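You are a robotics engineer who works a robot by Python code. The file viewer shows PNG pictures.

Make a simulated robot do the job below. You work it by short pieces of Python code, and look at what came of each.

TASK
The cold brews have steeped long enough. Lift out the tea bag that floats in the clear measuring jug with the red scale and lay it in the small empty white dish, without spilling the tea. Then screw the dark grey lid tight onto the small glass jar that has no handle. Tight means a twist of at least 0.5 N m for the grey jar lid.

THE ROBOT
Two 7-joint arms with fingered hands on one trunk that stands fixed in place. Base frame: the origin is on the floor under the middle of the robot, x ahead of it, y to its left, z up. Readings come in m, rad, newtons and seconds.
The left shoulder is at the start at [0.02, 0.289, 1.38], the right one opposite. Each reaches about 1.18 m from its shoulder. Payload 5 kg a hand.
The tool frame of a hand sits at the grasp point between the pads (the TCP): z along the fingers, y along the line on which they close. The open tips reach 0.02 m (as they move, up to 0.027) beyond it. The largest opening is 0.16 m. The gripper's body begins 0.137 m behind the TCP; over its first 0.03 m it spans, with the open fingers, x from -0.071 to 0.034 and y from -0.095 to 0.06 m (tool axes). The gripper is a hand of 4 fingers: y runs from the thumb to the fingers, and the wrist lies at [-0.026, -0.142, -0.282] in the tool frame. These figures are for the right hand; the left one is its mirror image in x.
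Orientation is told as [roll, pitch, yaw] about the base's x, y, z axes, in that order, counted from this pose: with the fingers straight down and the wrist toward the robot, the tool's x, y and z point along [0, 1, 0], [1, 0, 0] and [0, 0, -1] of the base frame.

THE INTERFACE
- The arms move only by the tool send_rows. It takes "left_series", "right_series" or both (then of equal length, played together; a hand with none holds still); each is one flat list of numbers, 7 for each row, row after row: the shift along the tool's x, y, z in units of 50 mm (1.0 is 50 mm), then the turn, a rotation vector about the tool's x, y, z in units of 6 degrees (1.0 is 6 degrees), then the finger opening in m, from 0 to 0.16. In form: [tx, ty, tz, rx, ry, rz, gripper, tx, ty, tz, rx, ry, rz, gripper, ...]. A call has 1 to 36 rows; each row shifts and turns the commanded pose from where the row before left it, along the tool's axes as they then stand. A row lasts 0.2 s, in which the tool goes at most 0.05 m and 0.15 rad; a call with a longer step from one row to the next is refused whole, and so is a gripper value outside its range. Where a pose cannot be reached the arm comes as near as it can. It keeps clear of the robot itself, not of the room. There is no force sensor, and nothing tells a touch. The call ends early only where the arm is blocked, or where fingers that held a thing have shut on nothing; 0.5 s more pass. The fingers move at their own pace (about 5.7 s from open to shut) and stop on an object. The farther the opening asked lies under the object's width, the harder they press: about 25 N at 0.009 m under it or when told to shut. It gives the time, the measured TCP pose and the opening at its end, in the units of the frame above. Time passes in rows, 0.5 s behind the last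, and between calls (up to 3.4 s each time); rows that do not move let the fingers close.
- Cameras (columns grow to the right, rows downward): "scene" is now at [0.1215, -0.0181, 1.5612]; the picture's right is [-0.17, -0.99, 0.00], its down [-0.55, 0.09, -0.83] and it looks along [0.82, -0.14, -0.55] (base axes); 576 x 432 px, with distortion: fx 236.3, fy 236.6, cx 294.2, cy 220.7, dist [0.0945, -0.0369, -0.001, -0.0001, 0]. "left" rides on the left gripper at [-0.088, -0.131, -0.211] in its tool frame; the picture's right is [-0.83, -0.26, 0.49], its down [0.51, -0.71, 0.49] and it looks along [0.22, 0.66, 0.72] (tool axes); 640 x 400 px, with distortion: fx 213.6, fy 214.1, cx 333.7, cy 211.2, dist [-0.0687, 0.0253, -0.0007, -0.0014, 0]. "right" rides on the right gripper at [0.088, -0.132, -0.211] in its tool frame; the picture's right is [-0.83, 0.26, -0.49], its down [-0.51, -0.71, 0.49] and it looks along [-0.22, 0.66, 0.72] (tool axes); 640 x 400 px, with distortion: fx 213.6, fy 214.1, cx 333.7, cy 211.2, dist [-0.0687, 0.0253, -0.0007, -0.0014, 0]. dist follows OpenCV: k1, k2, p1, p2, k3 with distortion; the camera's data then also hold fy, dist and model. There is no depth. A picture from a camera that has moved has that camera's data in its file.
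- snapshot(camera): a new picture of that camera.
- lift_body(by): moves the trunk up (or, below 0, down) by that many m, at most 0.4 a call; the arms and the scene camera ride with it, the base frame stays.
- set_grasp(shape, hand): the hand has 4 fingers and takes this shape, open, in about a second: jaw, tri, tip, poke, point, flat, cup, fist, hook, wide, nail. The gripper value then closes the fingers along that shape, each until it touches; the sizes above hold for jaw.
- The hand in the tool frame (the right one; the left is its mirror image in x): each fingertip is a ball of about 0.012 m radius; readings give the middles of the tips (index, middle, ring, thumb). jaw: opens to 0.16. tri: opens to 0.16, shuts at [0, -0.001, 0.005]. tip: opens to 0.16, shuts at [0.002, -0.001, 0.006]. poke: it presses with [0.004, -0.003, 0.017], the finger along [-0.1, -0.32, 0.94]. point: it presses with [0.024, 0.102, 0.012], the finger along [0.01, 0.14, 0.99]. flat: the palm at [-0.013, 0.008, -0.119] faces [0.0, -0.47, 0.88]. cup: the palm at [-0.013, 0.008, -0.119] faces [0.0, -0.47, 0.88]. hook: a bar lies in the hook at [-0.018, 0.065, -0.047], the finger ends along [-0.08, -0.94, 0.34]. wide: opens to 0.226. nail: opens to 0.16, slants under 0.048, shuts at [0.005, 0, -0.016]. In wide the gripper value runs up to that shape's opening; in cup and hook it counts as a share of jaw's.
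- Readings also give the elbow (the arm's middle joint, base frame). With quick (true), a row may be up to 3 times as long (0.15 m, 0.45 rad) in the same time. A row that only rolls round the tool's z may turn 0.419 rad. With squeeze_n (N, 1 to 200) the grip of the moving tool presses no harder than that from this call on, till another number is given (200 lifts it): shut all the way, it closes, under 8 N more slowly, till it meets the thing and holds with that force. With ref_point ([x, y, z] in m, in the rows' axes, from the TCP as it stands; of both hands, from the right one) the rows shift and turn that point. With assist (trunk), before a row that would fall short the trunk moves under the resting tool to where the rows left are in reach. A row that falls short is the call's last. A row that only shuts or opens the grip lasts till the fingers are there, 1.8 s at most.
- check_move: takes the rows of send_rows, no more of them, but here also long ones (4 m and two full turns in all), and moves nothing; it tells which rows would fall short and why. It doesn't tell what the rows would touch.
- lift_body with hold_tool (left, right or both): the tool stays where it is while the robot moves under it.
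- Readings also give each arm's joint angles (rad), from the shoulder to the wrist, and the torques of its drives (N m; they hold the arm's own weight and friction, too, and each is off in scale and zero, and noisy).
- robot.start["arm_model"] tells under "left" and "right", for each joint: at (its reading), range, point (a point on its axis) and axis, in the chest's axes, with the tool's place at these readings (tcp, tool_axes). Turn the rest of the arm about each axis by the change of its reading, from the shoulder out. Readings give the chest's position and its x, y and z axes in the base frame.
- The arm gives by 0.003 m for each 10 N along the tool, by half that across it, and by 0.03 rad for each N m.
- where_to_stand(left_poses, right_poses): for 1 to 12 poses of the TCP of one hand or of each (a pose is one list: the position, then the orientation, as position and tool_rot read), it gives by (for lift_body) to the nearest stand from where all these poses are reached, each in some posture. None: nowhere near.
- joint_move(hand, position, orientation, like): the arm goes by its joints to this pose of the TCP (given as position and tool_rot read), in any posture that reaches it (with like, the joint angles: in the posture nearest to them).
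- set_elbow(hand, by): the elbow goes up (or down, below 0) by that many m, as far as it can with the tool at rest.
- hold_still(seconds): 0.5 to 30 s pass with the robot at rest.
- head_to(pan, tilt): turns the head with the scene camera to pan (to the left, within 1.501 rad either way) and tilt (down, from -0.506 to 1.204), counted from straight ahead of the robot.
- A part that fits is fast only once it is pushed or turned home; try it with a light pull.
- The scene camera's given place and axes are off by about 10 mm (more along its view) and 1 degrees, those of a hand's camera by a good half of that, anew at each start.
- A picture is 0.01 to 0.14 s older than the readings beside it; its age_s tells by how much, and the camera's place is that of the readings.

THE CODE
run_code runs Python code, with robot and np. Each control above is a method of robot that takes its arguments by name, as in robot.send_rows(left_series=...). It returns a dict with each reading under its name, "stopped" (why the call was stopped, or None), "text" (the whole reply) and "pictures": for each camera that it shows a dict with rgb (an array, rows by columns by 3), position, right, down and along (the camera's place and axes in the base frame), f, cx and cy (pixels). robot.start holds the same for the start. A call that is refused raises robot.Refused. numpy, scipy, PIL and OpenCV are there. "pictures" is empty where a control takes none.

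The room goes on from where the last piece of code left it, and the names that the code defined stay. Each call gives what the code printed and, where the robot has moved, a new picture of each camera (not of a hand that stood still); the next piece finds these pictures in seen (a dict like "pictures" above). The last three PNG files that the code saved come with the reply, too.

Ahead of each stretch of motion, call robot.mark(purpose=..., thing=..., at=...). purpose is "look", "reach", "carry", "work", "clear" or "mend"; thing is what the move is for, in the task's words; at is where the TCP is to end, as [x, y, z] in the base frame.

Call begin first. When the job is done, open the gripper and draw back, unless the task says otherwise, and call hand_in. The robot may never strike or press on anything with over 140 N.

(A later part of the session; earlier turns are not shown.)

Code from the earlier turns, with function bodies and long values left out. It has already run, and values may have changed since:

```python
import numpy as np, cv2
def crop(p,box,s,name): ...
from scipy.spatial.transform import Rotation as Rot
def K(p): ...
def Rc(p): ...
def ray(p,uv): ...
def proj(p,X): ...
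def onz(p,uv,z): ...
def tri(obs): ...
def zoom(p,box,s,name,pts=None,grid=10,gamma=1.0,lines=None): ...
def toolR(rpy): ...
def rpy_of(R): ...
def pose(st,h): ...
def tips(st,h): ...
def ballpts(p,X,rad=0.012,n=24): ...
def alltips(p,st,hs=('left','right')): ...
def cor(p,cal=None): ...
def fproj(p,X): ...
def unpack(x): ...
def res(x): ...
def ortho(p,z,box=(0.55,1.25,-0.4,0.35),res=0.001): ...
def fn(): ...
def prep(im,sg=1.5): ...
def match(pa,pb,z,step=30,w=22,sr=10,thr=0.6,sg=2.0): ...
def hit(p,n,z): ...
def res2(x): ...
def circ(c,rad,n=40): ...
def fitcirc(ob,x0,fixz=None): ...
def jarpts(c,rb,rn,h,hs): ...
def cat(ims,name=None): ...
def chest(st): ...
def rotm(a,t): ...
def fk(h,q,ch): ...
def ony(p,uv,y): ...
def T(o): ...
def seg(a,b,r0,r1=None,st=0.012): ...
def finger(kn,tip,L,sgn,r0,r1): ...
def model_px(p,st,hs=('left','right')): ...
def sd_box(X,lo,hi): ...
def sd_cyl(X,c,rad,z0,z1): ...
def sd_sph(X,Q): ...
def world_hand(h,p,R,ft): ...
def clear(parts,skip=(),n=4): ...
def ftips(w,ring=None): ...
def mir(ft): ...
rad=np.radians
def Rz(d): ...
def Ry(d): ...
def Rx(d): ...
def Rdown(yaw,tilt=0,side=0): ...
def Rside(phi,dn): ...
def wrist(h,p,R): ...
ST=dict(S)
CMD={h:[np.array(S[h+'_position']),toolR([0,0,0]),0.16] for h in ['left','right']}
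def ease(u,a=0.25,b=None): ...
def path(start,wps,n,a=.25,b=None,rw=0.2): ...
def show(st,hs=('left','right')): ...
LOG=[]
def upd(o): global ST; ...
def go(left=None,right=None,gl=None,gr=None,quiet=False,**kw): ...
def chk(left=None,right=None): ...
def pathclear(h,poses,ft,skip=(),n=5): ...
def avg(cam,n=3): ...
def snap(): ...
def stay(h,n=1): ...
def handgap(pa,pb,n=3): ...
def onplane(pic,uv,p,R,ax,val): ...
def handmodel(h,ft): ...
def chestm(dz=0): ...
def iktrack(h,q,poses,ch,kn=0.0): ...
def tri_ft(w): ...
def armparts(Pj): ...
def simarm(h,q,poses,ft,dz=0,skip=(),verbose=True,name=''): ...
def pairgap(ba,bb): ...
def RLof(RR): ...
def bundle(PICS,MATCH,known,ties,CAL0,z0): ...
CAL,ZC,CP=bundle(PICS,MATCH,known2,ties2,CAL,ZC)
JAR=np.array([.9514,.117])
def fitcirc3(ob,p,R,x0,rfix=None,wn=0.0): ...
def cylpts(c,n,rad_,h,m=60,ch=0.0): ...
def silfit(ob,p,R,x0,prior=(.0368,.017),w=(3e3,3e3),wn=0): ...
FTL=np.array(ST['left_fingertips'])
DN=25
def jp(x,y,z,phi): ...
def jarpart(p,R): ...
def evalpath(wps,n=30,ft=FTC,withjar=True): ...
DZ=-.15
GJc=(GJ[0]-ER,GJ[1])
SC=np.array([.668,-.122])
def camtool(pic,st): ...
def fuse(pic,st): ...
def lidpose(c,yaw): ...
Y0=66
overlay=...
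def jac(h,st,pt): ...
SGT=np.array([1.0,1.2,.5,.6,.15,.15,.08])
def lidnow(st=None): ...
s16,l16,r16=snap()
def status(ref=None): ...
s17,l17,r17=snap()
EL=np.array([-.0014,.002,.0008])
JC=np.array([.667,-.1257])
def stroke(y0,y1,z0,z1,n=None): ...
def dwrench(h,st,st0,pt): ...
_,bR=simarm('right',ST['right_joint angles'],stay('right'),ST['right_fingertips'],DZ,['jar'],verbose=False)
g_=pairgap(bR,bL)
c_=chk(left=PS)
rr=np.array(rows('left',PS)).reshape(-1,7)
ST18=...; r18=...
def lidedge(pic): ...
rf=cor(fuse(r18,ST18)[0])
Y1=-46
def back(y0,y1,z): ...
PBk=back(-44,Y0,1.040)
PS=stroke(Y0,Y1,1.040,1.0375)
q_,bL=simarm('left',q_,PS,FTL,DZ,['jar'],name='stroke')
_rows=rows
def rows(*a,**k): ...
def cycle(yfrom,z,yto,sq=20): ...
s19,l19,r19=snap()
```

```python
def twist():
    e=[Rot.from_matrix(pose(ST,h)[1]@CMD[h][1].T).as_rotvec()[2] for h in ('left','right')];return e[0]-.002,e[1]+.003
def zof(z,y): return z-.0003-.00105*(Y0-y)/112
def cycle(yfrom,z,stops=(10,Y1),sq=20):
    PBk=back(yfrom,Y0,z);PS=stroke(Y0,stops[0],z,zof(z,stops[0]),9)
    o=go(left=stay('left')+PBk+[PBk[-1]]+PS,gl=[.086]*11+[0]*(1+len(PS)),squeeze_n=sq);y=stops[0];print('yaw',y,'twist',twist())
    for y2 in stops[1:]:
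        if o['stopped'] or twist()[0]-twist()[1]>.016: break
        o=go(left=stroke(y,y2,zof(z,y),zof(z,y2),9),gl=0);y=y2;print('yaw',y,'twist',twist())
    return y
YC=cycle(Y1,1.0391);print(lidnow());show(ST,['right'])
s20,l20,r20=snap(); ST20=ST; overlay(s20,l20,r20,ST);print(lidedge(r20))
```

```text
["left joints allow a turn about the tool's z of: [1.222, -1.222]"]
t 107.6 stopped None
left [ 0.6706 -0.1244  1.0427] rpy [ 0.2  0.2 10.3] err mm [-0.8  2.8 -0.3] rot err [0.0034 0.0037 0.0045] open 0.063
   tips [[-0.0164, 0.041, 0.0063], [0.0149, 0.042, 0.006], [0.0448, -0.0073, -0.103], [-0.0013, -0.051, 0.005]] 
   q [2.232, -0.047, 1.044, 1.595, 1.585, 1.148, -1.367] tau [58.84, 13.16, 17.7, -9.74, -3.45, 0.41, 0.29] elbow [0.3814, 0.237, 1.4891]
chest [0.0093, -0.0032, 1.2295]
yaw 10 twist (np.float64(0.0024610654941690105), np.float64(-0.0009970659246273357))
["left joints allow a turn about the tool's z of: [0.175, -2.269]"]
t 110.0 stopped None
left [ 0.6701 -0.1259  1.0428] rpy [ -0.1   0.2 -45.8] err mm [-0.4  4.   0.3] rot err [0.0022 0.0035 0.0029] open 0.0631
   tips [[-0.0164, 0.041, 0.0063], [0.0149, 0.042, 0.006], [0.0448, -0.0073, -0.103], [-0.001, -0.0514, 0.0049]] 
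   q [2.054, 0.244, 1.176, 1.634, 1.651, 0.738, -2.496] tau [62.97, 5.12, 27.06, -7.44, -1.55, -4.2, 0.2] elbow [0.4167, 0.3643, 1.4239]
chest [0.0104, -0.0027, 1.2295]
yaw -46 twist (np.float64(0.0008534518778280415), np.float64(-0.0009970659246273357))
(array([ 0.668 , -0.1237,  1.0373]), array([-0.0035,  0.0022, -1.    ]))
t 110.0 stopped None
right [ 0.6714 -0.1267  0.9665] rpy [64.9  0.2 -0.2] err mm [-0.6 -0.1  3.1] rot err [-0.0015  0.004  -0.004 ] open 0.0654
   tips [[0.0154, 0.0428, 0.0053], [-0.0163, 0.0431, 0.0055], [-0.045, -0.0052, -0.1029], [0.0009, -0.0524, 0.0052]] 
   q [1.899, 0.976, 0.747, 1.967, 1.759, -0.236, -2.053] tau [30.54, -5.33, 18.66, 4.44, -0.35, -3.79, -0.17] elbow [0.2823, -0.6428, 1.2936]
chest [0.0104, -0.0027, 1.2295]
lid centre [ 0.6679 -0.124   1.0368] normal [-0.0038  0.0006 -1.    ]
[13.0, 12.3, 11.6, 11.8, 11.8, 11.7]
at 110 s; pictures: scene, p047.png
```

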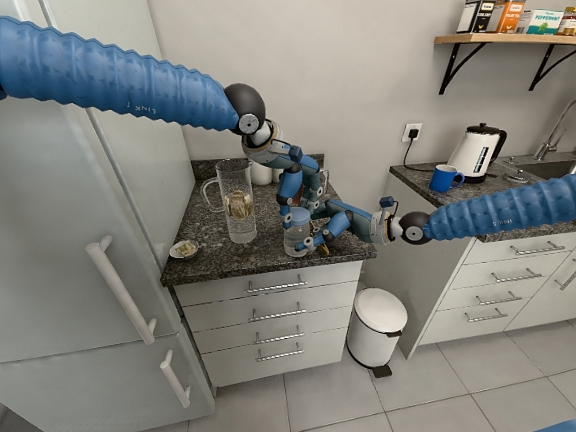

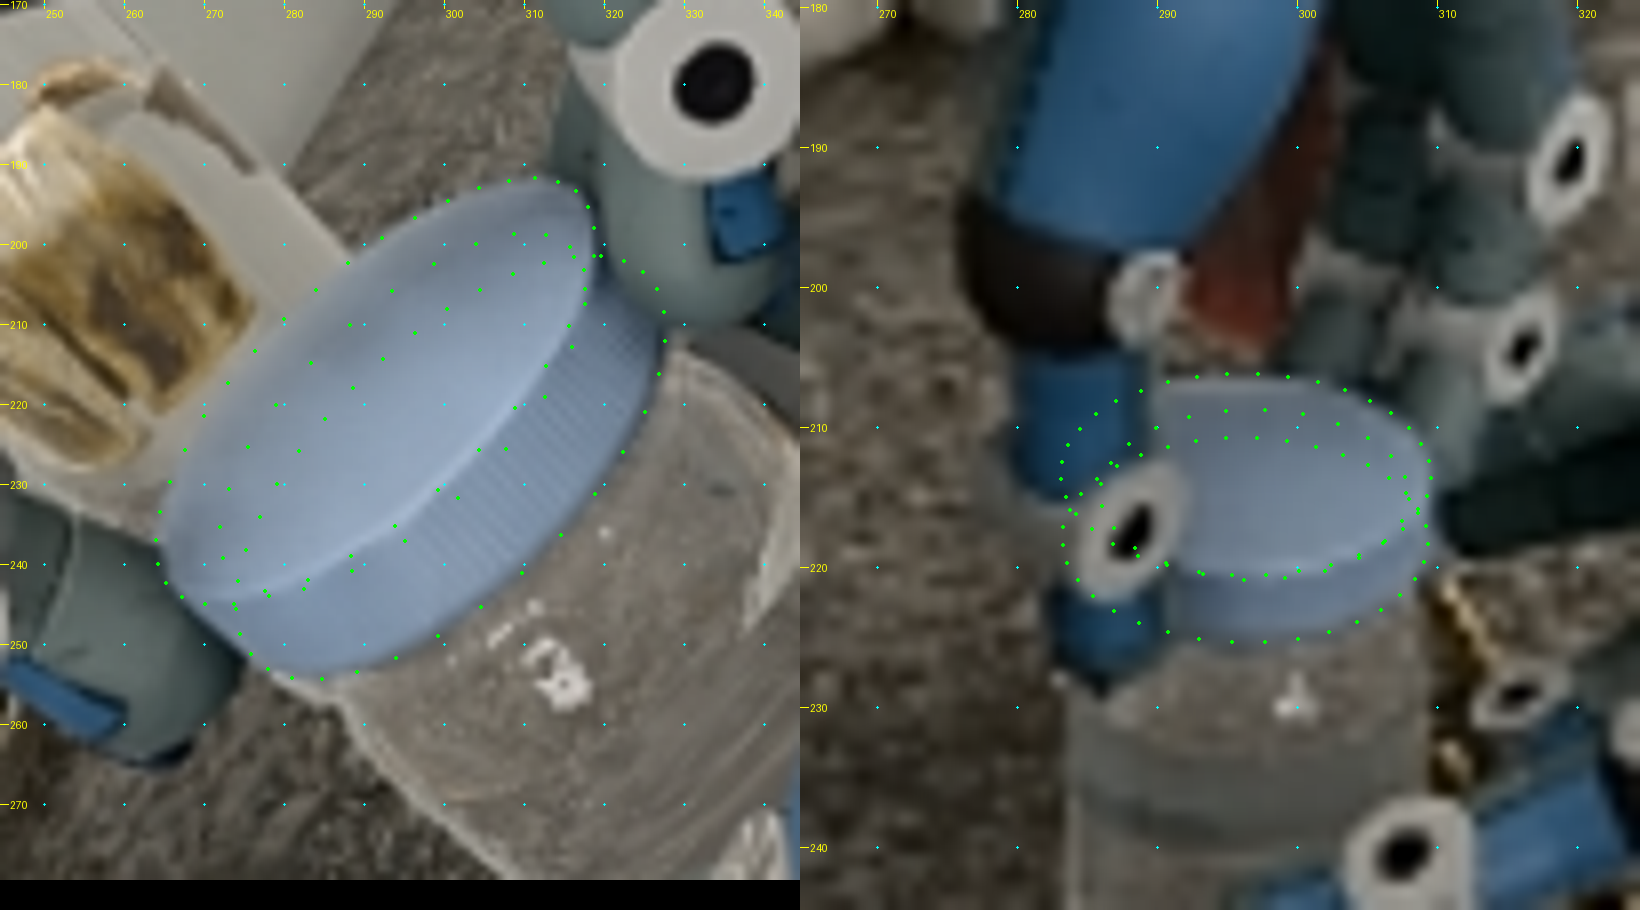

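```python
def zof(z,y): return z-.0003-.0012*(Y0-y)/112
YC=cycle(Y1,1.0376);print(lidnow());show(ST,['right'])
s21,l21,r21=snap(); ST21=ST; overlay(s21,l21,r21,ST);print(lidedge(r21))
```

```text
["left joints allow a turn about the tool's z of: [1.222, -1.222]"]
t 117.1 stopped None
left [ 0.6696 -0.1271  1.0427] rpy [-0.3  0.2 12.5] err mm [-1.8  0.1  1.3] rot err [-0.0057  0.0029  0.0445] open 0.0643
   tips [[-0.0151, 0.042, 0.006], [0.0159, 0.0428, 0.0061], [0.0454, -0.0065, -0.1035], [-0.0086, -0.0482, 0.0051]] 
   q [2.236, -0.065, 1.04, 1.578, 1.606, 1.164, -1.337] tau [57.67, 13.55, 13.84, -7.58, -4.01, 1.15, -1.22] elbow [0.3808, 0.2295, 1.4903]
chest [0.0093, -0.0037, 1.2279]
yaw 10 twist (np.float64(0.042476922861763904), np.float64(-0.01801604316216789))
(array([ 0.6667, -0.1278,  1.0372]), array([-0.0028, -0.0057, -1.    ]))
t 117.1 stopped None
right [ 0.6727 -0.1299  0.9655] rpy [64.6 -0.3 -1.2] err mm [ 0.7 -3.3  2.1] rot err [-0.0065 -0.0049 -0.021 ] open 0.0643
   tips [[0.0148, 0.0407, 0.0063], [-0.0156, 0.0414, 0.0054], [-0.045, -0.0052, -0.1029], [0.0045, -0.0528, 0.0051]] 
   q [1.923, 0.967, 0.714, 1.981, 1.862, -0.26, -2.15] tau [31.8, -4.2, 18.48, 3.48, -0.93, -3.59, -0.31] elbow [0.2856, -0.6449, 1.3012]
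chest [0.0093, -0.0037, 1.2279]
lid centre [ 0.6666 -0.1281  1.0371] normal [-0.0033 -0.0054 -1.    ]
[0.0, 17.2, 17.4, 10.8, 10.9, 10.8]
at 117 s; pictures: scene, left, p048.png
```

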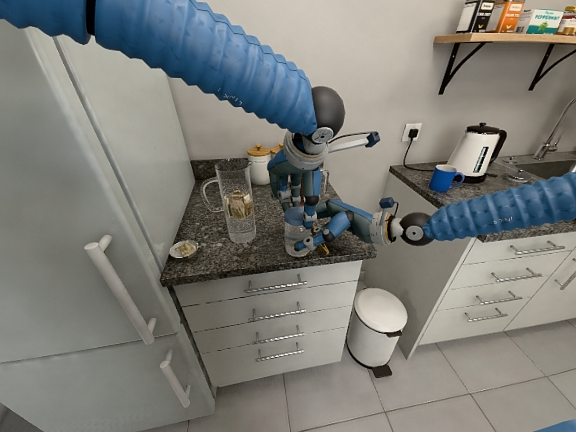

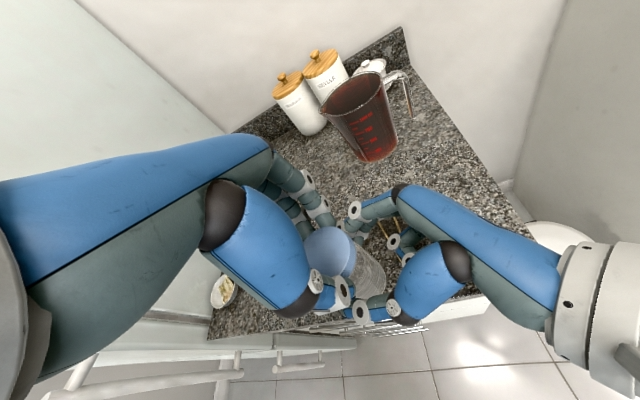

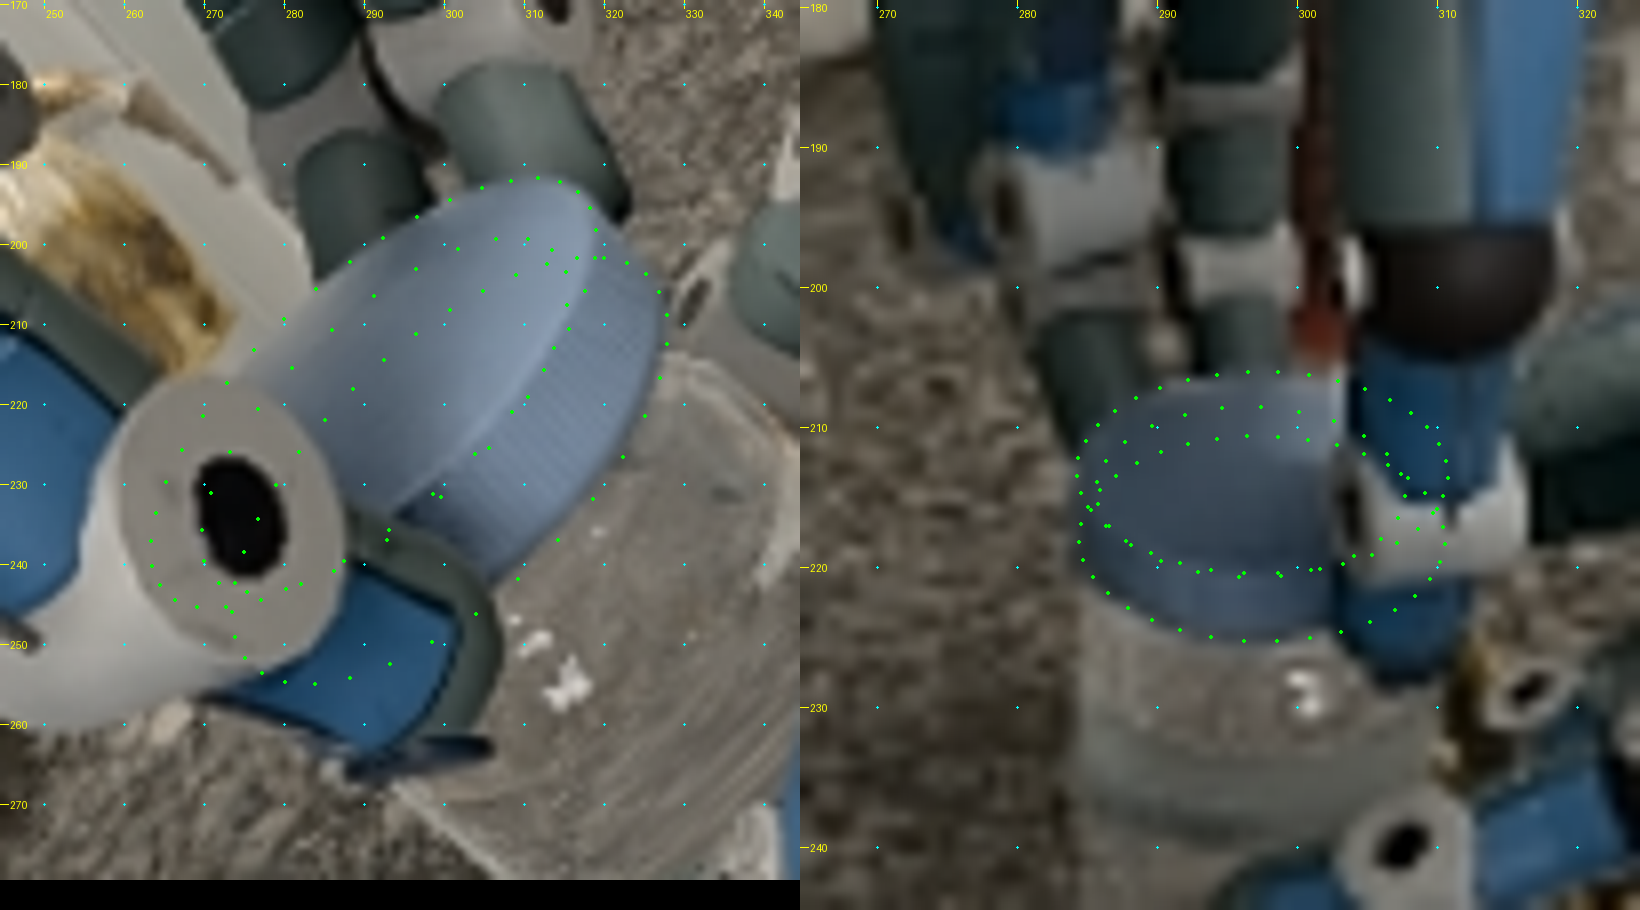

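```python
ref=[x for x in LOG if abs(x['time']-107.6)<.05][0];pt=lidnow()[0]
for h in ('left','right'):
    J=jac(h,ST,pt);print(h,dwrench(h,ST,ref,pt),'dtau',np.array(ST[h+'_joint torques'])-ref[h+'_joint torques'])
    A=np.vstack([J.T/SGT[:,None],np.diag([.1,.1,.05,5,5,.5])]);print('  sd',np.sqrt(np.diag(np.linalg.inv(A.T@A))))
print('hands gap',handgap(world_hand('left',*pose(ST,'left'),ST['left_fingertips']),world_hand('right',*pose(ST,'right'),ST['right_fingertips'])))
cat([zoom(r20,(285,185,345,265),12,'t.png',gamma=1.2),zoom(r21,(285,185,345,265),12,'t.png',gamma=1.2)])
```

```text
left [ 1.48  5.47 -3.97 -0.03  0.01 -1.51] dtau [-1.17  0.39 -3.86  2.16 -0.56  0.74 -1.51]
  sd [0.8533 0.7623 1.0745 0.191  0.1845 0.1317]
right [-1.43 -2.95  1.41  0.01  0.02  0.96] dtau [ 1.04  0.17  0.05  0.36 -0.51 -0.07 -0.2 ]
  sd [1.881  2.1419 0.9515 0.1859 0.1487 0.6382]
hands gap [(0.024, 'index', 'index'), (0.033, 'thumb', 'thumb'), (0.037, 'middle', 'index')]
at 117 s; pictures: p049.png
```

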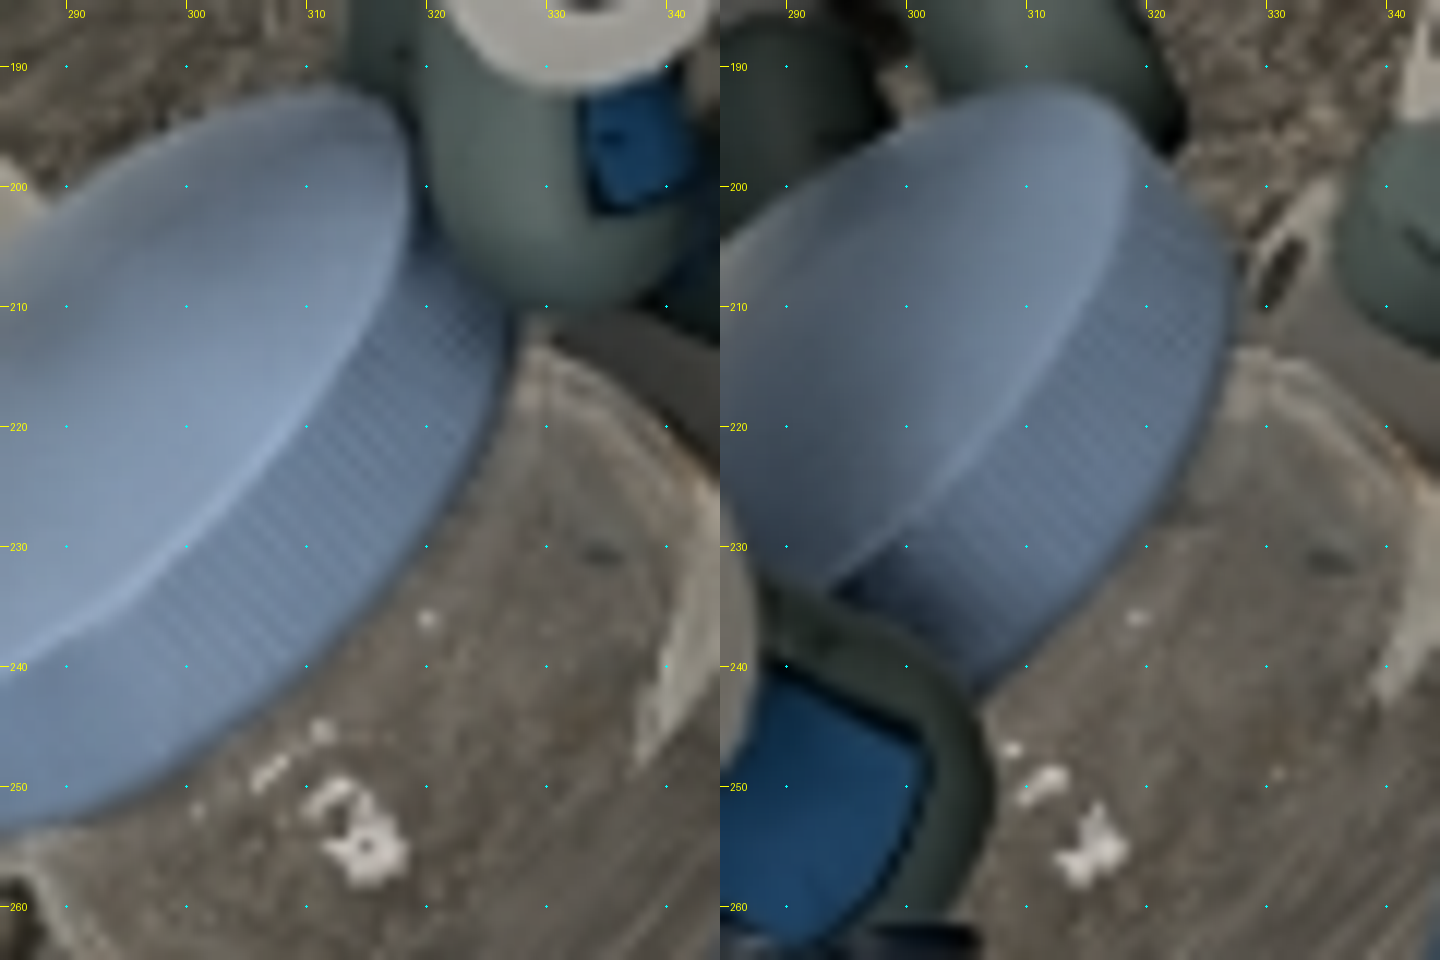

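```python
WL=np.array([.53,.06,1.22]);pL=CMD['left'][0]
PLr=path(CMD['left'],[(pL+[-.003,.003,.05],Rdown(10)),(WL,Rdown(10))],13,a=.4,b=.35)
q_,bL=simarm('left',ST['left_joint angles'],PLr,mir(tri_ft(.11)),DZ,['jar'],name='away');_,bR=simarm('right',ST['right_joint angles'],stay('right'),ST['right_fingertips'],DZ,['jar'],verbose=False);print(pairgap(bR,bL))
robot.mark(purpose='clear',thing='dark grey lid, now tight',at=list(map(float,WL)))
o=go(left=stay('left',2)+PLr,gl=[.088]*4+[.11]*11);show(ST,['right'])
s22,l22,r22=snap(); ST22=ST;print(lidedge(r22))
bLw=bL[-1:]
cat([zoom(r22,(245,170,385,320),6,'t.png'),zoom(s22,(260,185,350,275),10,'t.png')])
```

```text
away left maxerr 0.0002 q [ 2.6   0.43  1.17  2.06  1.78  1.32 -1.48] margin [0.37 0.34 1.39 0.46 1.08 0.69 1.51] dq 0.09 elbow [0.26 0.45 1.58] 
     [(0.049, 'pitcher', 'middle', 6), (0.118, 'tongs', 'index', 0), (0.119, 'counter', 'index', 0), (0.123, 'fridge', 'palm', 12)]
((0.026, 'index', 'index'), 0)
["left joints allow a turn about the tool's z of: [1.222, -5.236]"]
t 121.5 stopped None
left [0.5309 0.0609 1.2204] rpy [-0.1 -0.1 10. ] err mm [0.9 0.9 0.4] rot err [-0.0016 -0.0023  0.0005] open 0.1106
   tips [[-0.0149, 0.0669, 0.0069], [0.0157, 0.0669, 0.0064], [0.0447, -0.0111, -0.0871], [0.0004, -0.0687, 0.0056]] 
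   q [2.609, 0.44, 1.162, 2.059, 1.782, 1.312, -1.491] tau [41.68, 1.32, 17.05, -10.53, -3.19, -0.28, 0.4] elbow [0.2445, 0.4505, 1.5812]
chest [0.0083, -0.0011, 1.2287]
t 121.5 stopped None
right [ 0.671  -0.1259  0.9669] rpy [64.6  0.3  0. ] err mm [-1.   0.7  3.5] rot err [-0.0065  0.005   0.    ] open 0.0654
   tips [[0.0149, 0.0421, 0.0065], [-0.015, 0.0443, 0.0062], [-0.045, -0.0052, -0.1029], [-0.0005, -0.0512, 0.0038]] 
   q [1.901, 0.976, 0.75, 1.963, 1.731, -0.227, -2.025] tau [31.09, -5.27, 18.46, 3.78, -0.16, -3.83, -0.01] elbow [0.2848, -0.6473, 1.2921]
chest [0.0083, -0.0011, 1.2287]
[14.5, 14.0, 13.6, 13.9, 14.2, 14.2]
at 122 s; pictures: scene, right, left, p050.png
```

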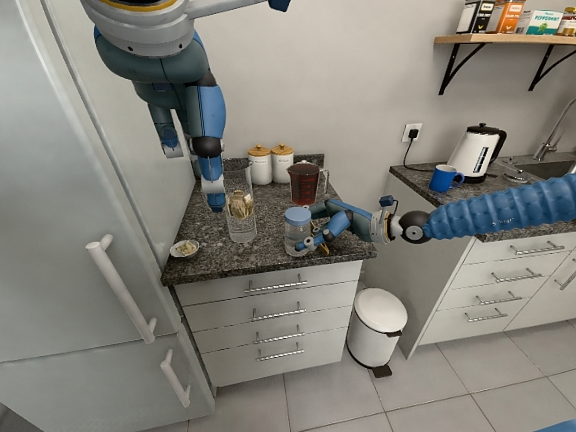

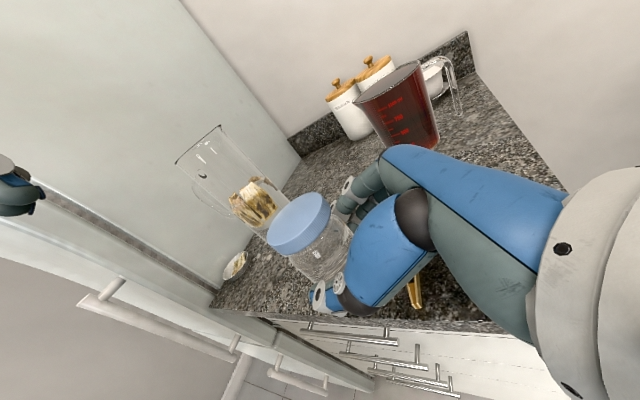

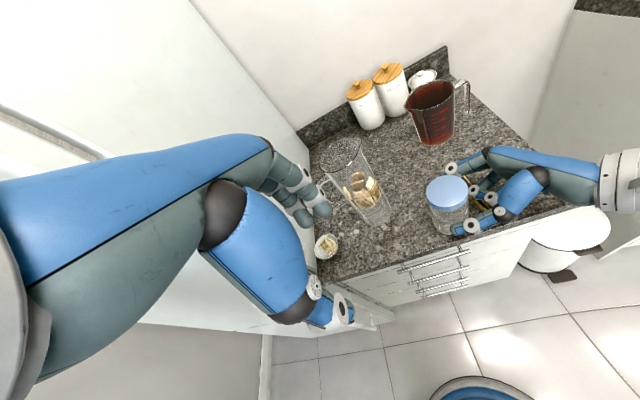

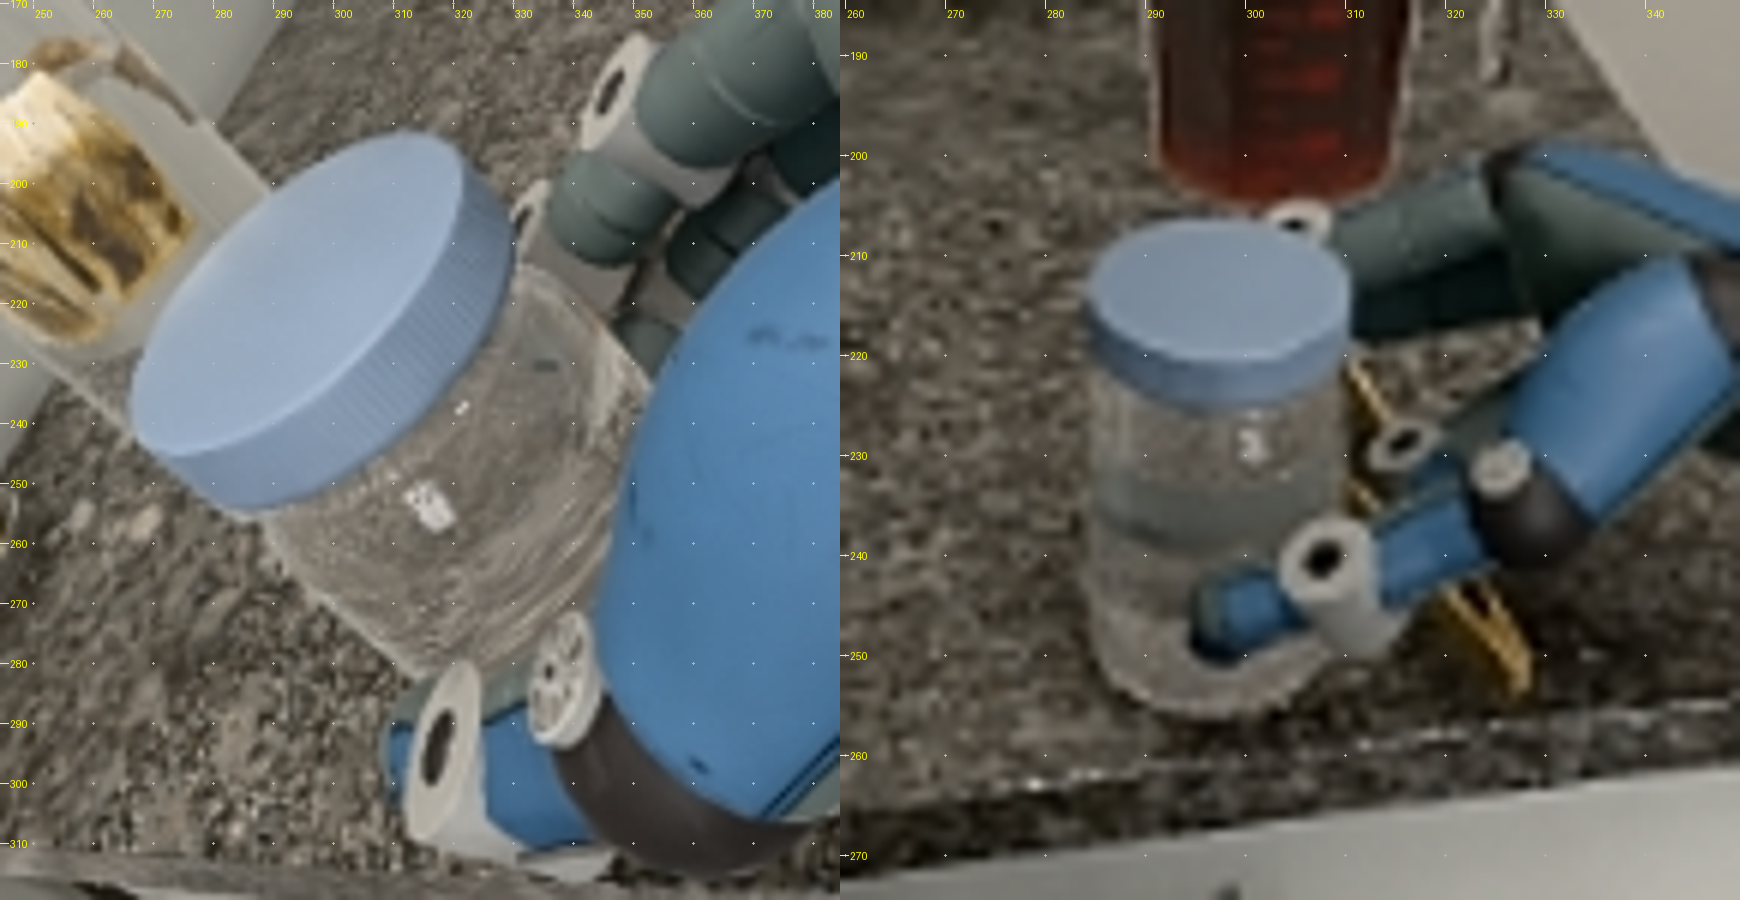

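```python
END=(GJc[0]-[0,0,.0015],GJc[1])
WR=[(SC[0]+.012,SC[1]-.003,1.015,90),(.735,-.133,1.087,92),(.845,-.095,1.143,94),(.925,.022,1.128,93),(.951,.109,1.033,93)]
PR=path(CMD['right'],[jp(*w) for w in WR]+[END],32,a=.22,b=.4)
qR6,bR=simarm('right',ST['right_joint angles'],PR,ST['right_fingertips'],DZ,['jar'],name='return')
for b,(p,R) in zip(bR,PR): b['JAR']=jarpart(p,R)
g_=pairgap(bR,bLw);print(g_,min(clear({'J':b['JAR']},['jar','counter'],1) for b in bR));print([round(p[2],4) for p,R in PR[-6:]])
c_=chk(right=PR);print(c_)
pc=pathclear('right',PR,ST['right_fingertips'],['jar','counter','tongs'])
if g_[0][0]>.03 and c_.startswith('every') and pc[0][0]>.025:
    robot.mark(purpose='carry',thing='closed small glass jar, back to its place',at=list(map(float,END[0])))
    o=go(right=PR,gr=0,squeeze_n=200)
    s23,l23,r23=snap(); ST23=ST
    J=np.vstack([circ([*JAR,ZC],.038),circ([*JAR,1.0455],.037),circ([*JAR,1.0295],.037)])
    cat([zoom(r23,(245,170,385,320),6,'t.png',fproj(cor(r23),J)),zoom(l23,(300,95,400,195),9,'t.png',fproj(cor(l23),J))])
```

```text
return right maxerr 0.0002 q [ 1.68  0.03  0.55  0.75  1.16 -0.52 -0.75] margin [0.71 0.44 1.78 0.54 1.13 1.42 0.98] dq 0.24 elbow [ 0.48 -0.29  1.24] 
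     [(0.008, 'tongs', 'ring', 0), (0.014, 'counter', 'ring', 31), (0.029, 'jug', 'flange', 27), (0.04, 'pitcher', 'cam', 29)]
((0.186, 'JAR', 'index'), 6) [(0.034, 'tongs', 'J')]
[np.float64(0.9952), np.float64(0.9852), np.float64(0.9774), np.float64(0.9717), np.float64(0.9673), np.float64(0.9637)]
every row is in reach
right fingertips at the last pose, as now bent (base frame): [[0.996, 0.126, 0.976], [0.998, 0.114, 0.948], [0.954, 0.0, 0.967], [0.903, 0.113, 0.963]]
["right joints allow a turn about the tool's z of: [0.873, -0.349]"]
t 128.3 stopped None
right [0.9559 0.1141 0.9677] rpy [65.2  0.1  3.2] err mm [1.1 2.8 4. ] rot err [0.0035 0.0012 0.0026] open 0.0652
   tips [[0.0149, 0.0421, 0.0065], [-0.015, 0.0443, 0.0062], [-0.045, -0.0052, -0.1029], [0.001, -0.0511, 0.0045]] 
   q [1.681, 0.042, 0.578, 0.764, 1.138, -0.504, -0.744] tau [46.03, 2.66, 10.03, -18.69, 2.64, -1.52, 0.05] elbow [0.4678, -0.2871, 1.2507]
chest [0.0099, 0.0002, 1.2281]
at 128 s; pictures: scene, right, p051.png
```

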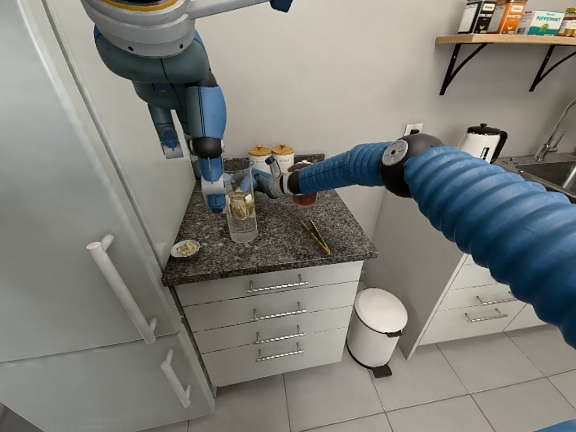

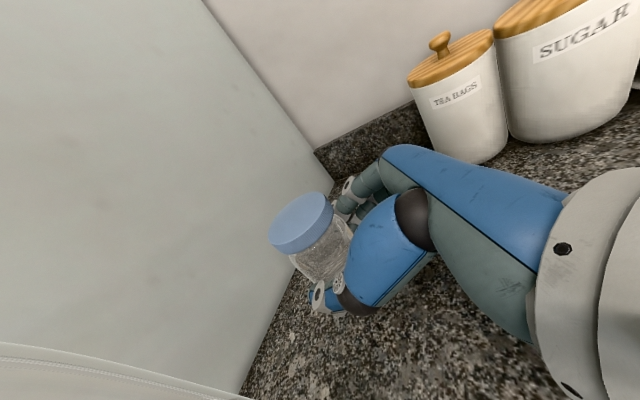

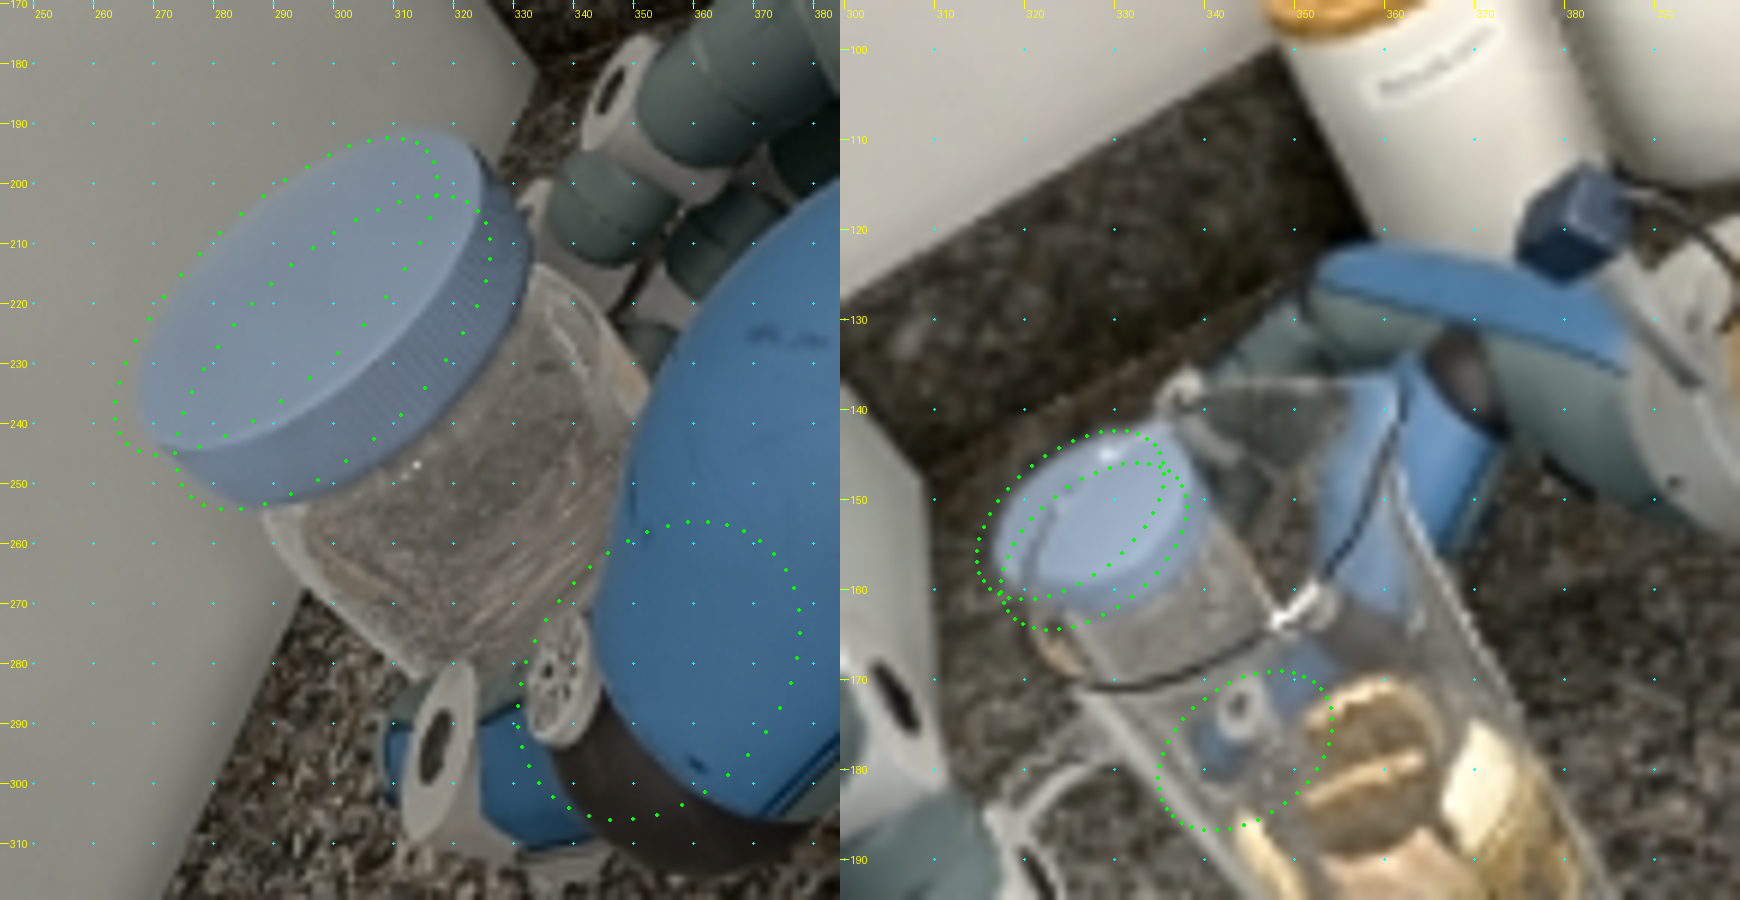

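```python
rf,pr,Rr=fuse(r23,ST23)
ob=[(rf,[(267.3,233),(270,222.5),(278,211.5),(290,200.5),(303,193),(314,191),(323,193.5),(329,202),(333.3,212),(330.5,225),(322,237),(310,247),(297,253),(287,254),(278,251),(270,242)]),(l23,[(316.7,154),(319,148),(325,143),(332,141.3),(337,144),(340,152),(337,159),(330,163),(323,162)])]
x,e=silfit(ob,np.zeros(3),np.eye(3),[.952,.11,1.038,0,-.08,.037,.016],prior=(.0373,.016),w=(2000,2000));print(x,e)
tp=tips(ST,'right');g=(tp[3]+(tp[0]+tp[1])/2)/2;ax=x[:3]-g;ax/=np.linalg.norm(ax);print(g,ax,np.degrees(np.arccos(ax[2])))
for a in (3,4,5):
    dR=Rx(-a);pn=g+dR@(pr-g);print(a,clear(world_hand('right',pn,dR@Rr,tri_ft(.1)),['jar'],3))
```

```text
[ 0.9517  0.1095  1.0376 -0.0185 -0.0965  0.0372  0.016 ] [-0.5  0.2 -0.2 -0.   0.3 -0.1  0.2 -0.  -0.3  0.1  0.  -0.1 -0.2 -0.3
  1.  -0.3 -0.4 -0.   0.2  0.1 -0.7 -0.3  0.9  0.7 -0.9 -0.1 -0.1 -0.
 -0. ]
[0.9517 0.119  0.9659] [ 0.0005 -0.1307  0.9914] 7.511624636210319
3 [(0.022, 'counter', 'ring'), (0.033, 'jug', 'flange'), (0.033, 'pitcher', 'cam')]
4 [(0.023, 'counter', 'ring'), (0.032, 'pitcher', 'cam'), (0.035, 'jug', 'flange')]
5 [(0.024, 'counter', 'ring'), (0.03, 'pitcher', 'cam'), (0.036, 'jug', 'flange')]
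at 128 s; pictures: none, as the robot has not moved
```

```python
dR=Rx(-6);pv=np.array([.952,.089,ZC]);UP=(pv+dR@(CMD['right'][0]-pv)+[0,0,.0005],dR@CMD['right'][1])
PU=path(CMD['right'],[UP],5,a=.4,b=.5)
JAR=np.array([.9517,.1245]);JARH=.136
FIN=(np.array([.66,-.22,1.2]),Rside(90,DN))
PA=path(UP,[(np.array([.954,.105,1.035]),Rside(93,29)),jp(.935,.035,1.118,93),jp(.862,-.072,1.158,93),FIN],20,a=.35,b=.3)
q_,bR=simarm('right',ST['right_joint angles'],PU+PA,tri_ft(.105),DZ,name='away');g_=pairgap(bR,bLw);print(g_)
pc=pathclear('right',PU+PA,tri_ft(.11),['jar','counter']);print(pc,pathclear('right',PA,tri_ft(.105))[:2]);c_=chk(right=PU+PA);print(c_[:30])
if pc[0][0]>.024 and g_[0][0]>.03 and c_.startswith('every'):
    robot.mark(purpose='carry',thing='closed small glass jar, stood upright at its place',at=list(map(float,UP[0])))
    o=go(right=PU,gr=0)
    r24=avg('right')
    if not o['stopped']:
        robot.mark(purpose='clear',thing='closed small glass jar',at=list(map(float,FIN[0])))
        o=go(right=[UP]*2+PA,gr=[.1,.1]+[.11]*20)
    s25,l25,r25=snap()
    J=np.vstack([circ([*JAR,ZC],.038),circ([*JAR,1.0455],.037),circ([*JAR,1.0295],.037)])
    cat([zoom(r24,(245,170,385,320),6,'t.png',fproj(cor(r24),J)),zoom(r25,(230,170,390,340),6,'t.png',fproj(cor(r25),J))])
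    zoom(l25,(290,50,560,290),6,fn(),grid=0)
```

```text
away right maxerr 0.0002 q [ 2.75  0.84  0.13  1.98  0.94 -0.44 -0.84] margin [0.22 0.4  1.99 0.54 1.72 1.45 2.16] dq 0.11 elbow [ 0.18 -0.62  1.49] 
     [(0.011, 'jar', 'thumb', 4), (0.015, 'counter', 'ring', 0), (0.024, 'pitcher', 'cam', 4), (0.031, 'jug', 'wrist', 0)]
((0.191, 'upper', 'cam'), 9)
[(0.024, 'pitcher', 'cam', 4), (0.031, 'jug', 'wrist', 0), (0.093, 'phandle', 'thumb', 3), (0.093, 'tongs', 'wrist', 0), (0.094, 'canist', 'middle', 11)] [(0.012, 'jar', 'thumb', 0), (0.025, 'counter', 'ring', 0)]
every row is in reach
right fi
at 128 s; pictures: scene
```

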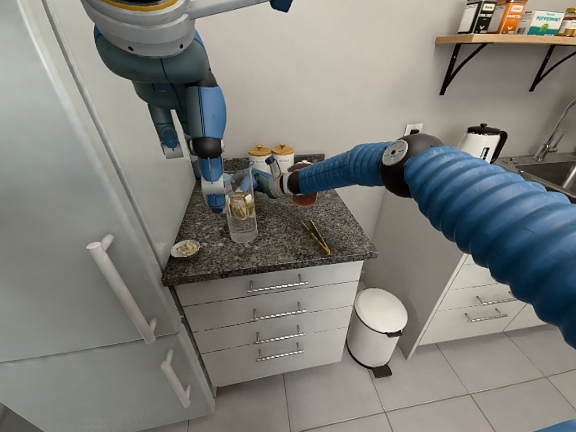

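```python
robot.mark(purpose='carry',thing='closed small glass jar, stood upright at its place',at=list(map(float,UP[0])))
o=go(right=PU,gr=0)
r24=avg('right')
if not o['stopped']:
    robot.mark(purpose='clear',thing='closed small glass jar',at=list(map(float,FIN[0])))
    o=go(right=[UP]*2+PA,gr=[.1,.1]+[.11]*20)
s25,l25,r25=snap()
J=np.vstack([circ([*JAR,ZC],.038),circ([*JAR,1.0455],.037),circ([*JAR,1.0295],.037)])
cat([zoom(r24,(245,170,385,320),6,'t.png',fproj(cor(r24),J)),zoom(r25,(250,170,410,340),6,'t.png',fproj(cor(r25),J))])
zoom(l25,(290,50,560,290),6,fn(),grid=0)
```

```text
["right joints allow a turn about the tool's z of: [0.873, -0.349]"]
t 129.6 stopped None
right [0.9537 0.1178 0.9652] rpy [59.3  0.3  2.8] err mm [-1.1  1.   3.6] rot err [ 0.0051 -0.0002 -0.0031] open 0.0654
   tips [[0.0149, 0.0421, 0.0065], [-0.0156, 0.0434, 0.0059], [-0.045, -0.0052, -0.1029], [0.0024, -0.051, 0.0045]] 
   q [1.735, 0.002, 0.501, 0.782, 1.089, -0.456, -0.67] tau [43.23, 1.07, 8.33, -17.67, 1.72, -0.58, -0.35] elbow [0.4678, -0.2729, 1.272]
chest [0.0092, 0.0004, 1.2293]
["right joints allow a turn about the tool's z of: [2.793, -3.142]"]
t 136.2 stopped None
right [ 0.6583 -0.2182  1.2011] rpy [65.3  0.2  0.1] err mm [-1.7  1.8  1.1] rot err [0.0045 0.003  0.001 ] open 0.1091
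   tips [[0.0164, 0.066, 0.0061], [-0.015, 0.0669, 0.0063], [-0.0444, -0.0108, -0.087], [0.0002, -0.0689, 0.0046]] 
   q [2.751, 0.805, 0.112, 1.979, 0.986, -0.452, -0.873] tau [26.58, -17.85, 15.12, -11.62, 2.05, -1.86, -0.18] elbow [0.1711, -0.6101, 1.5066]
chest [0.007, -0.0017, 1.2292]
at 136 s; pictures: scene, right, p052.png, p053.png
```

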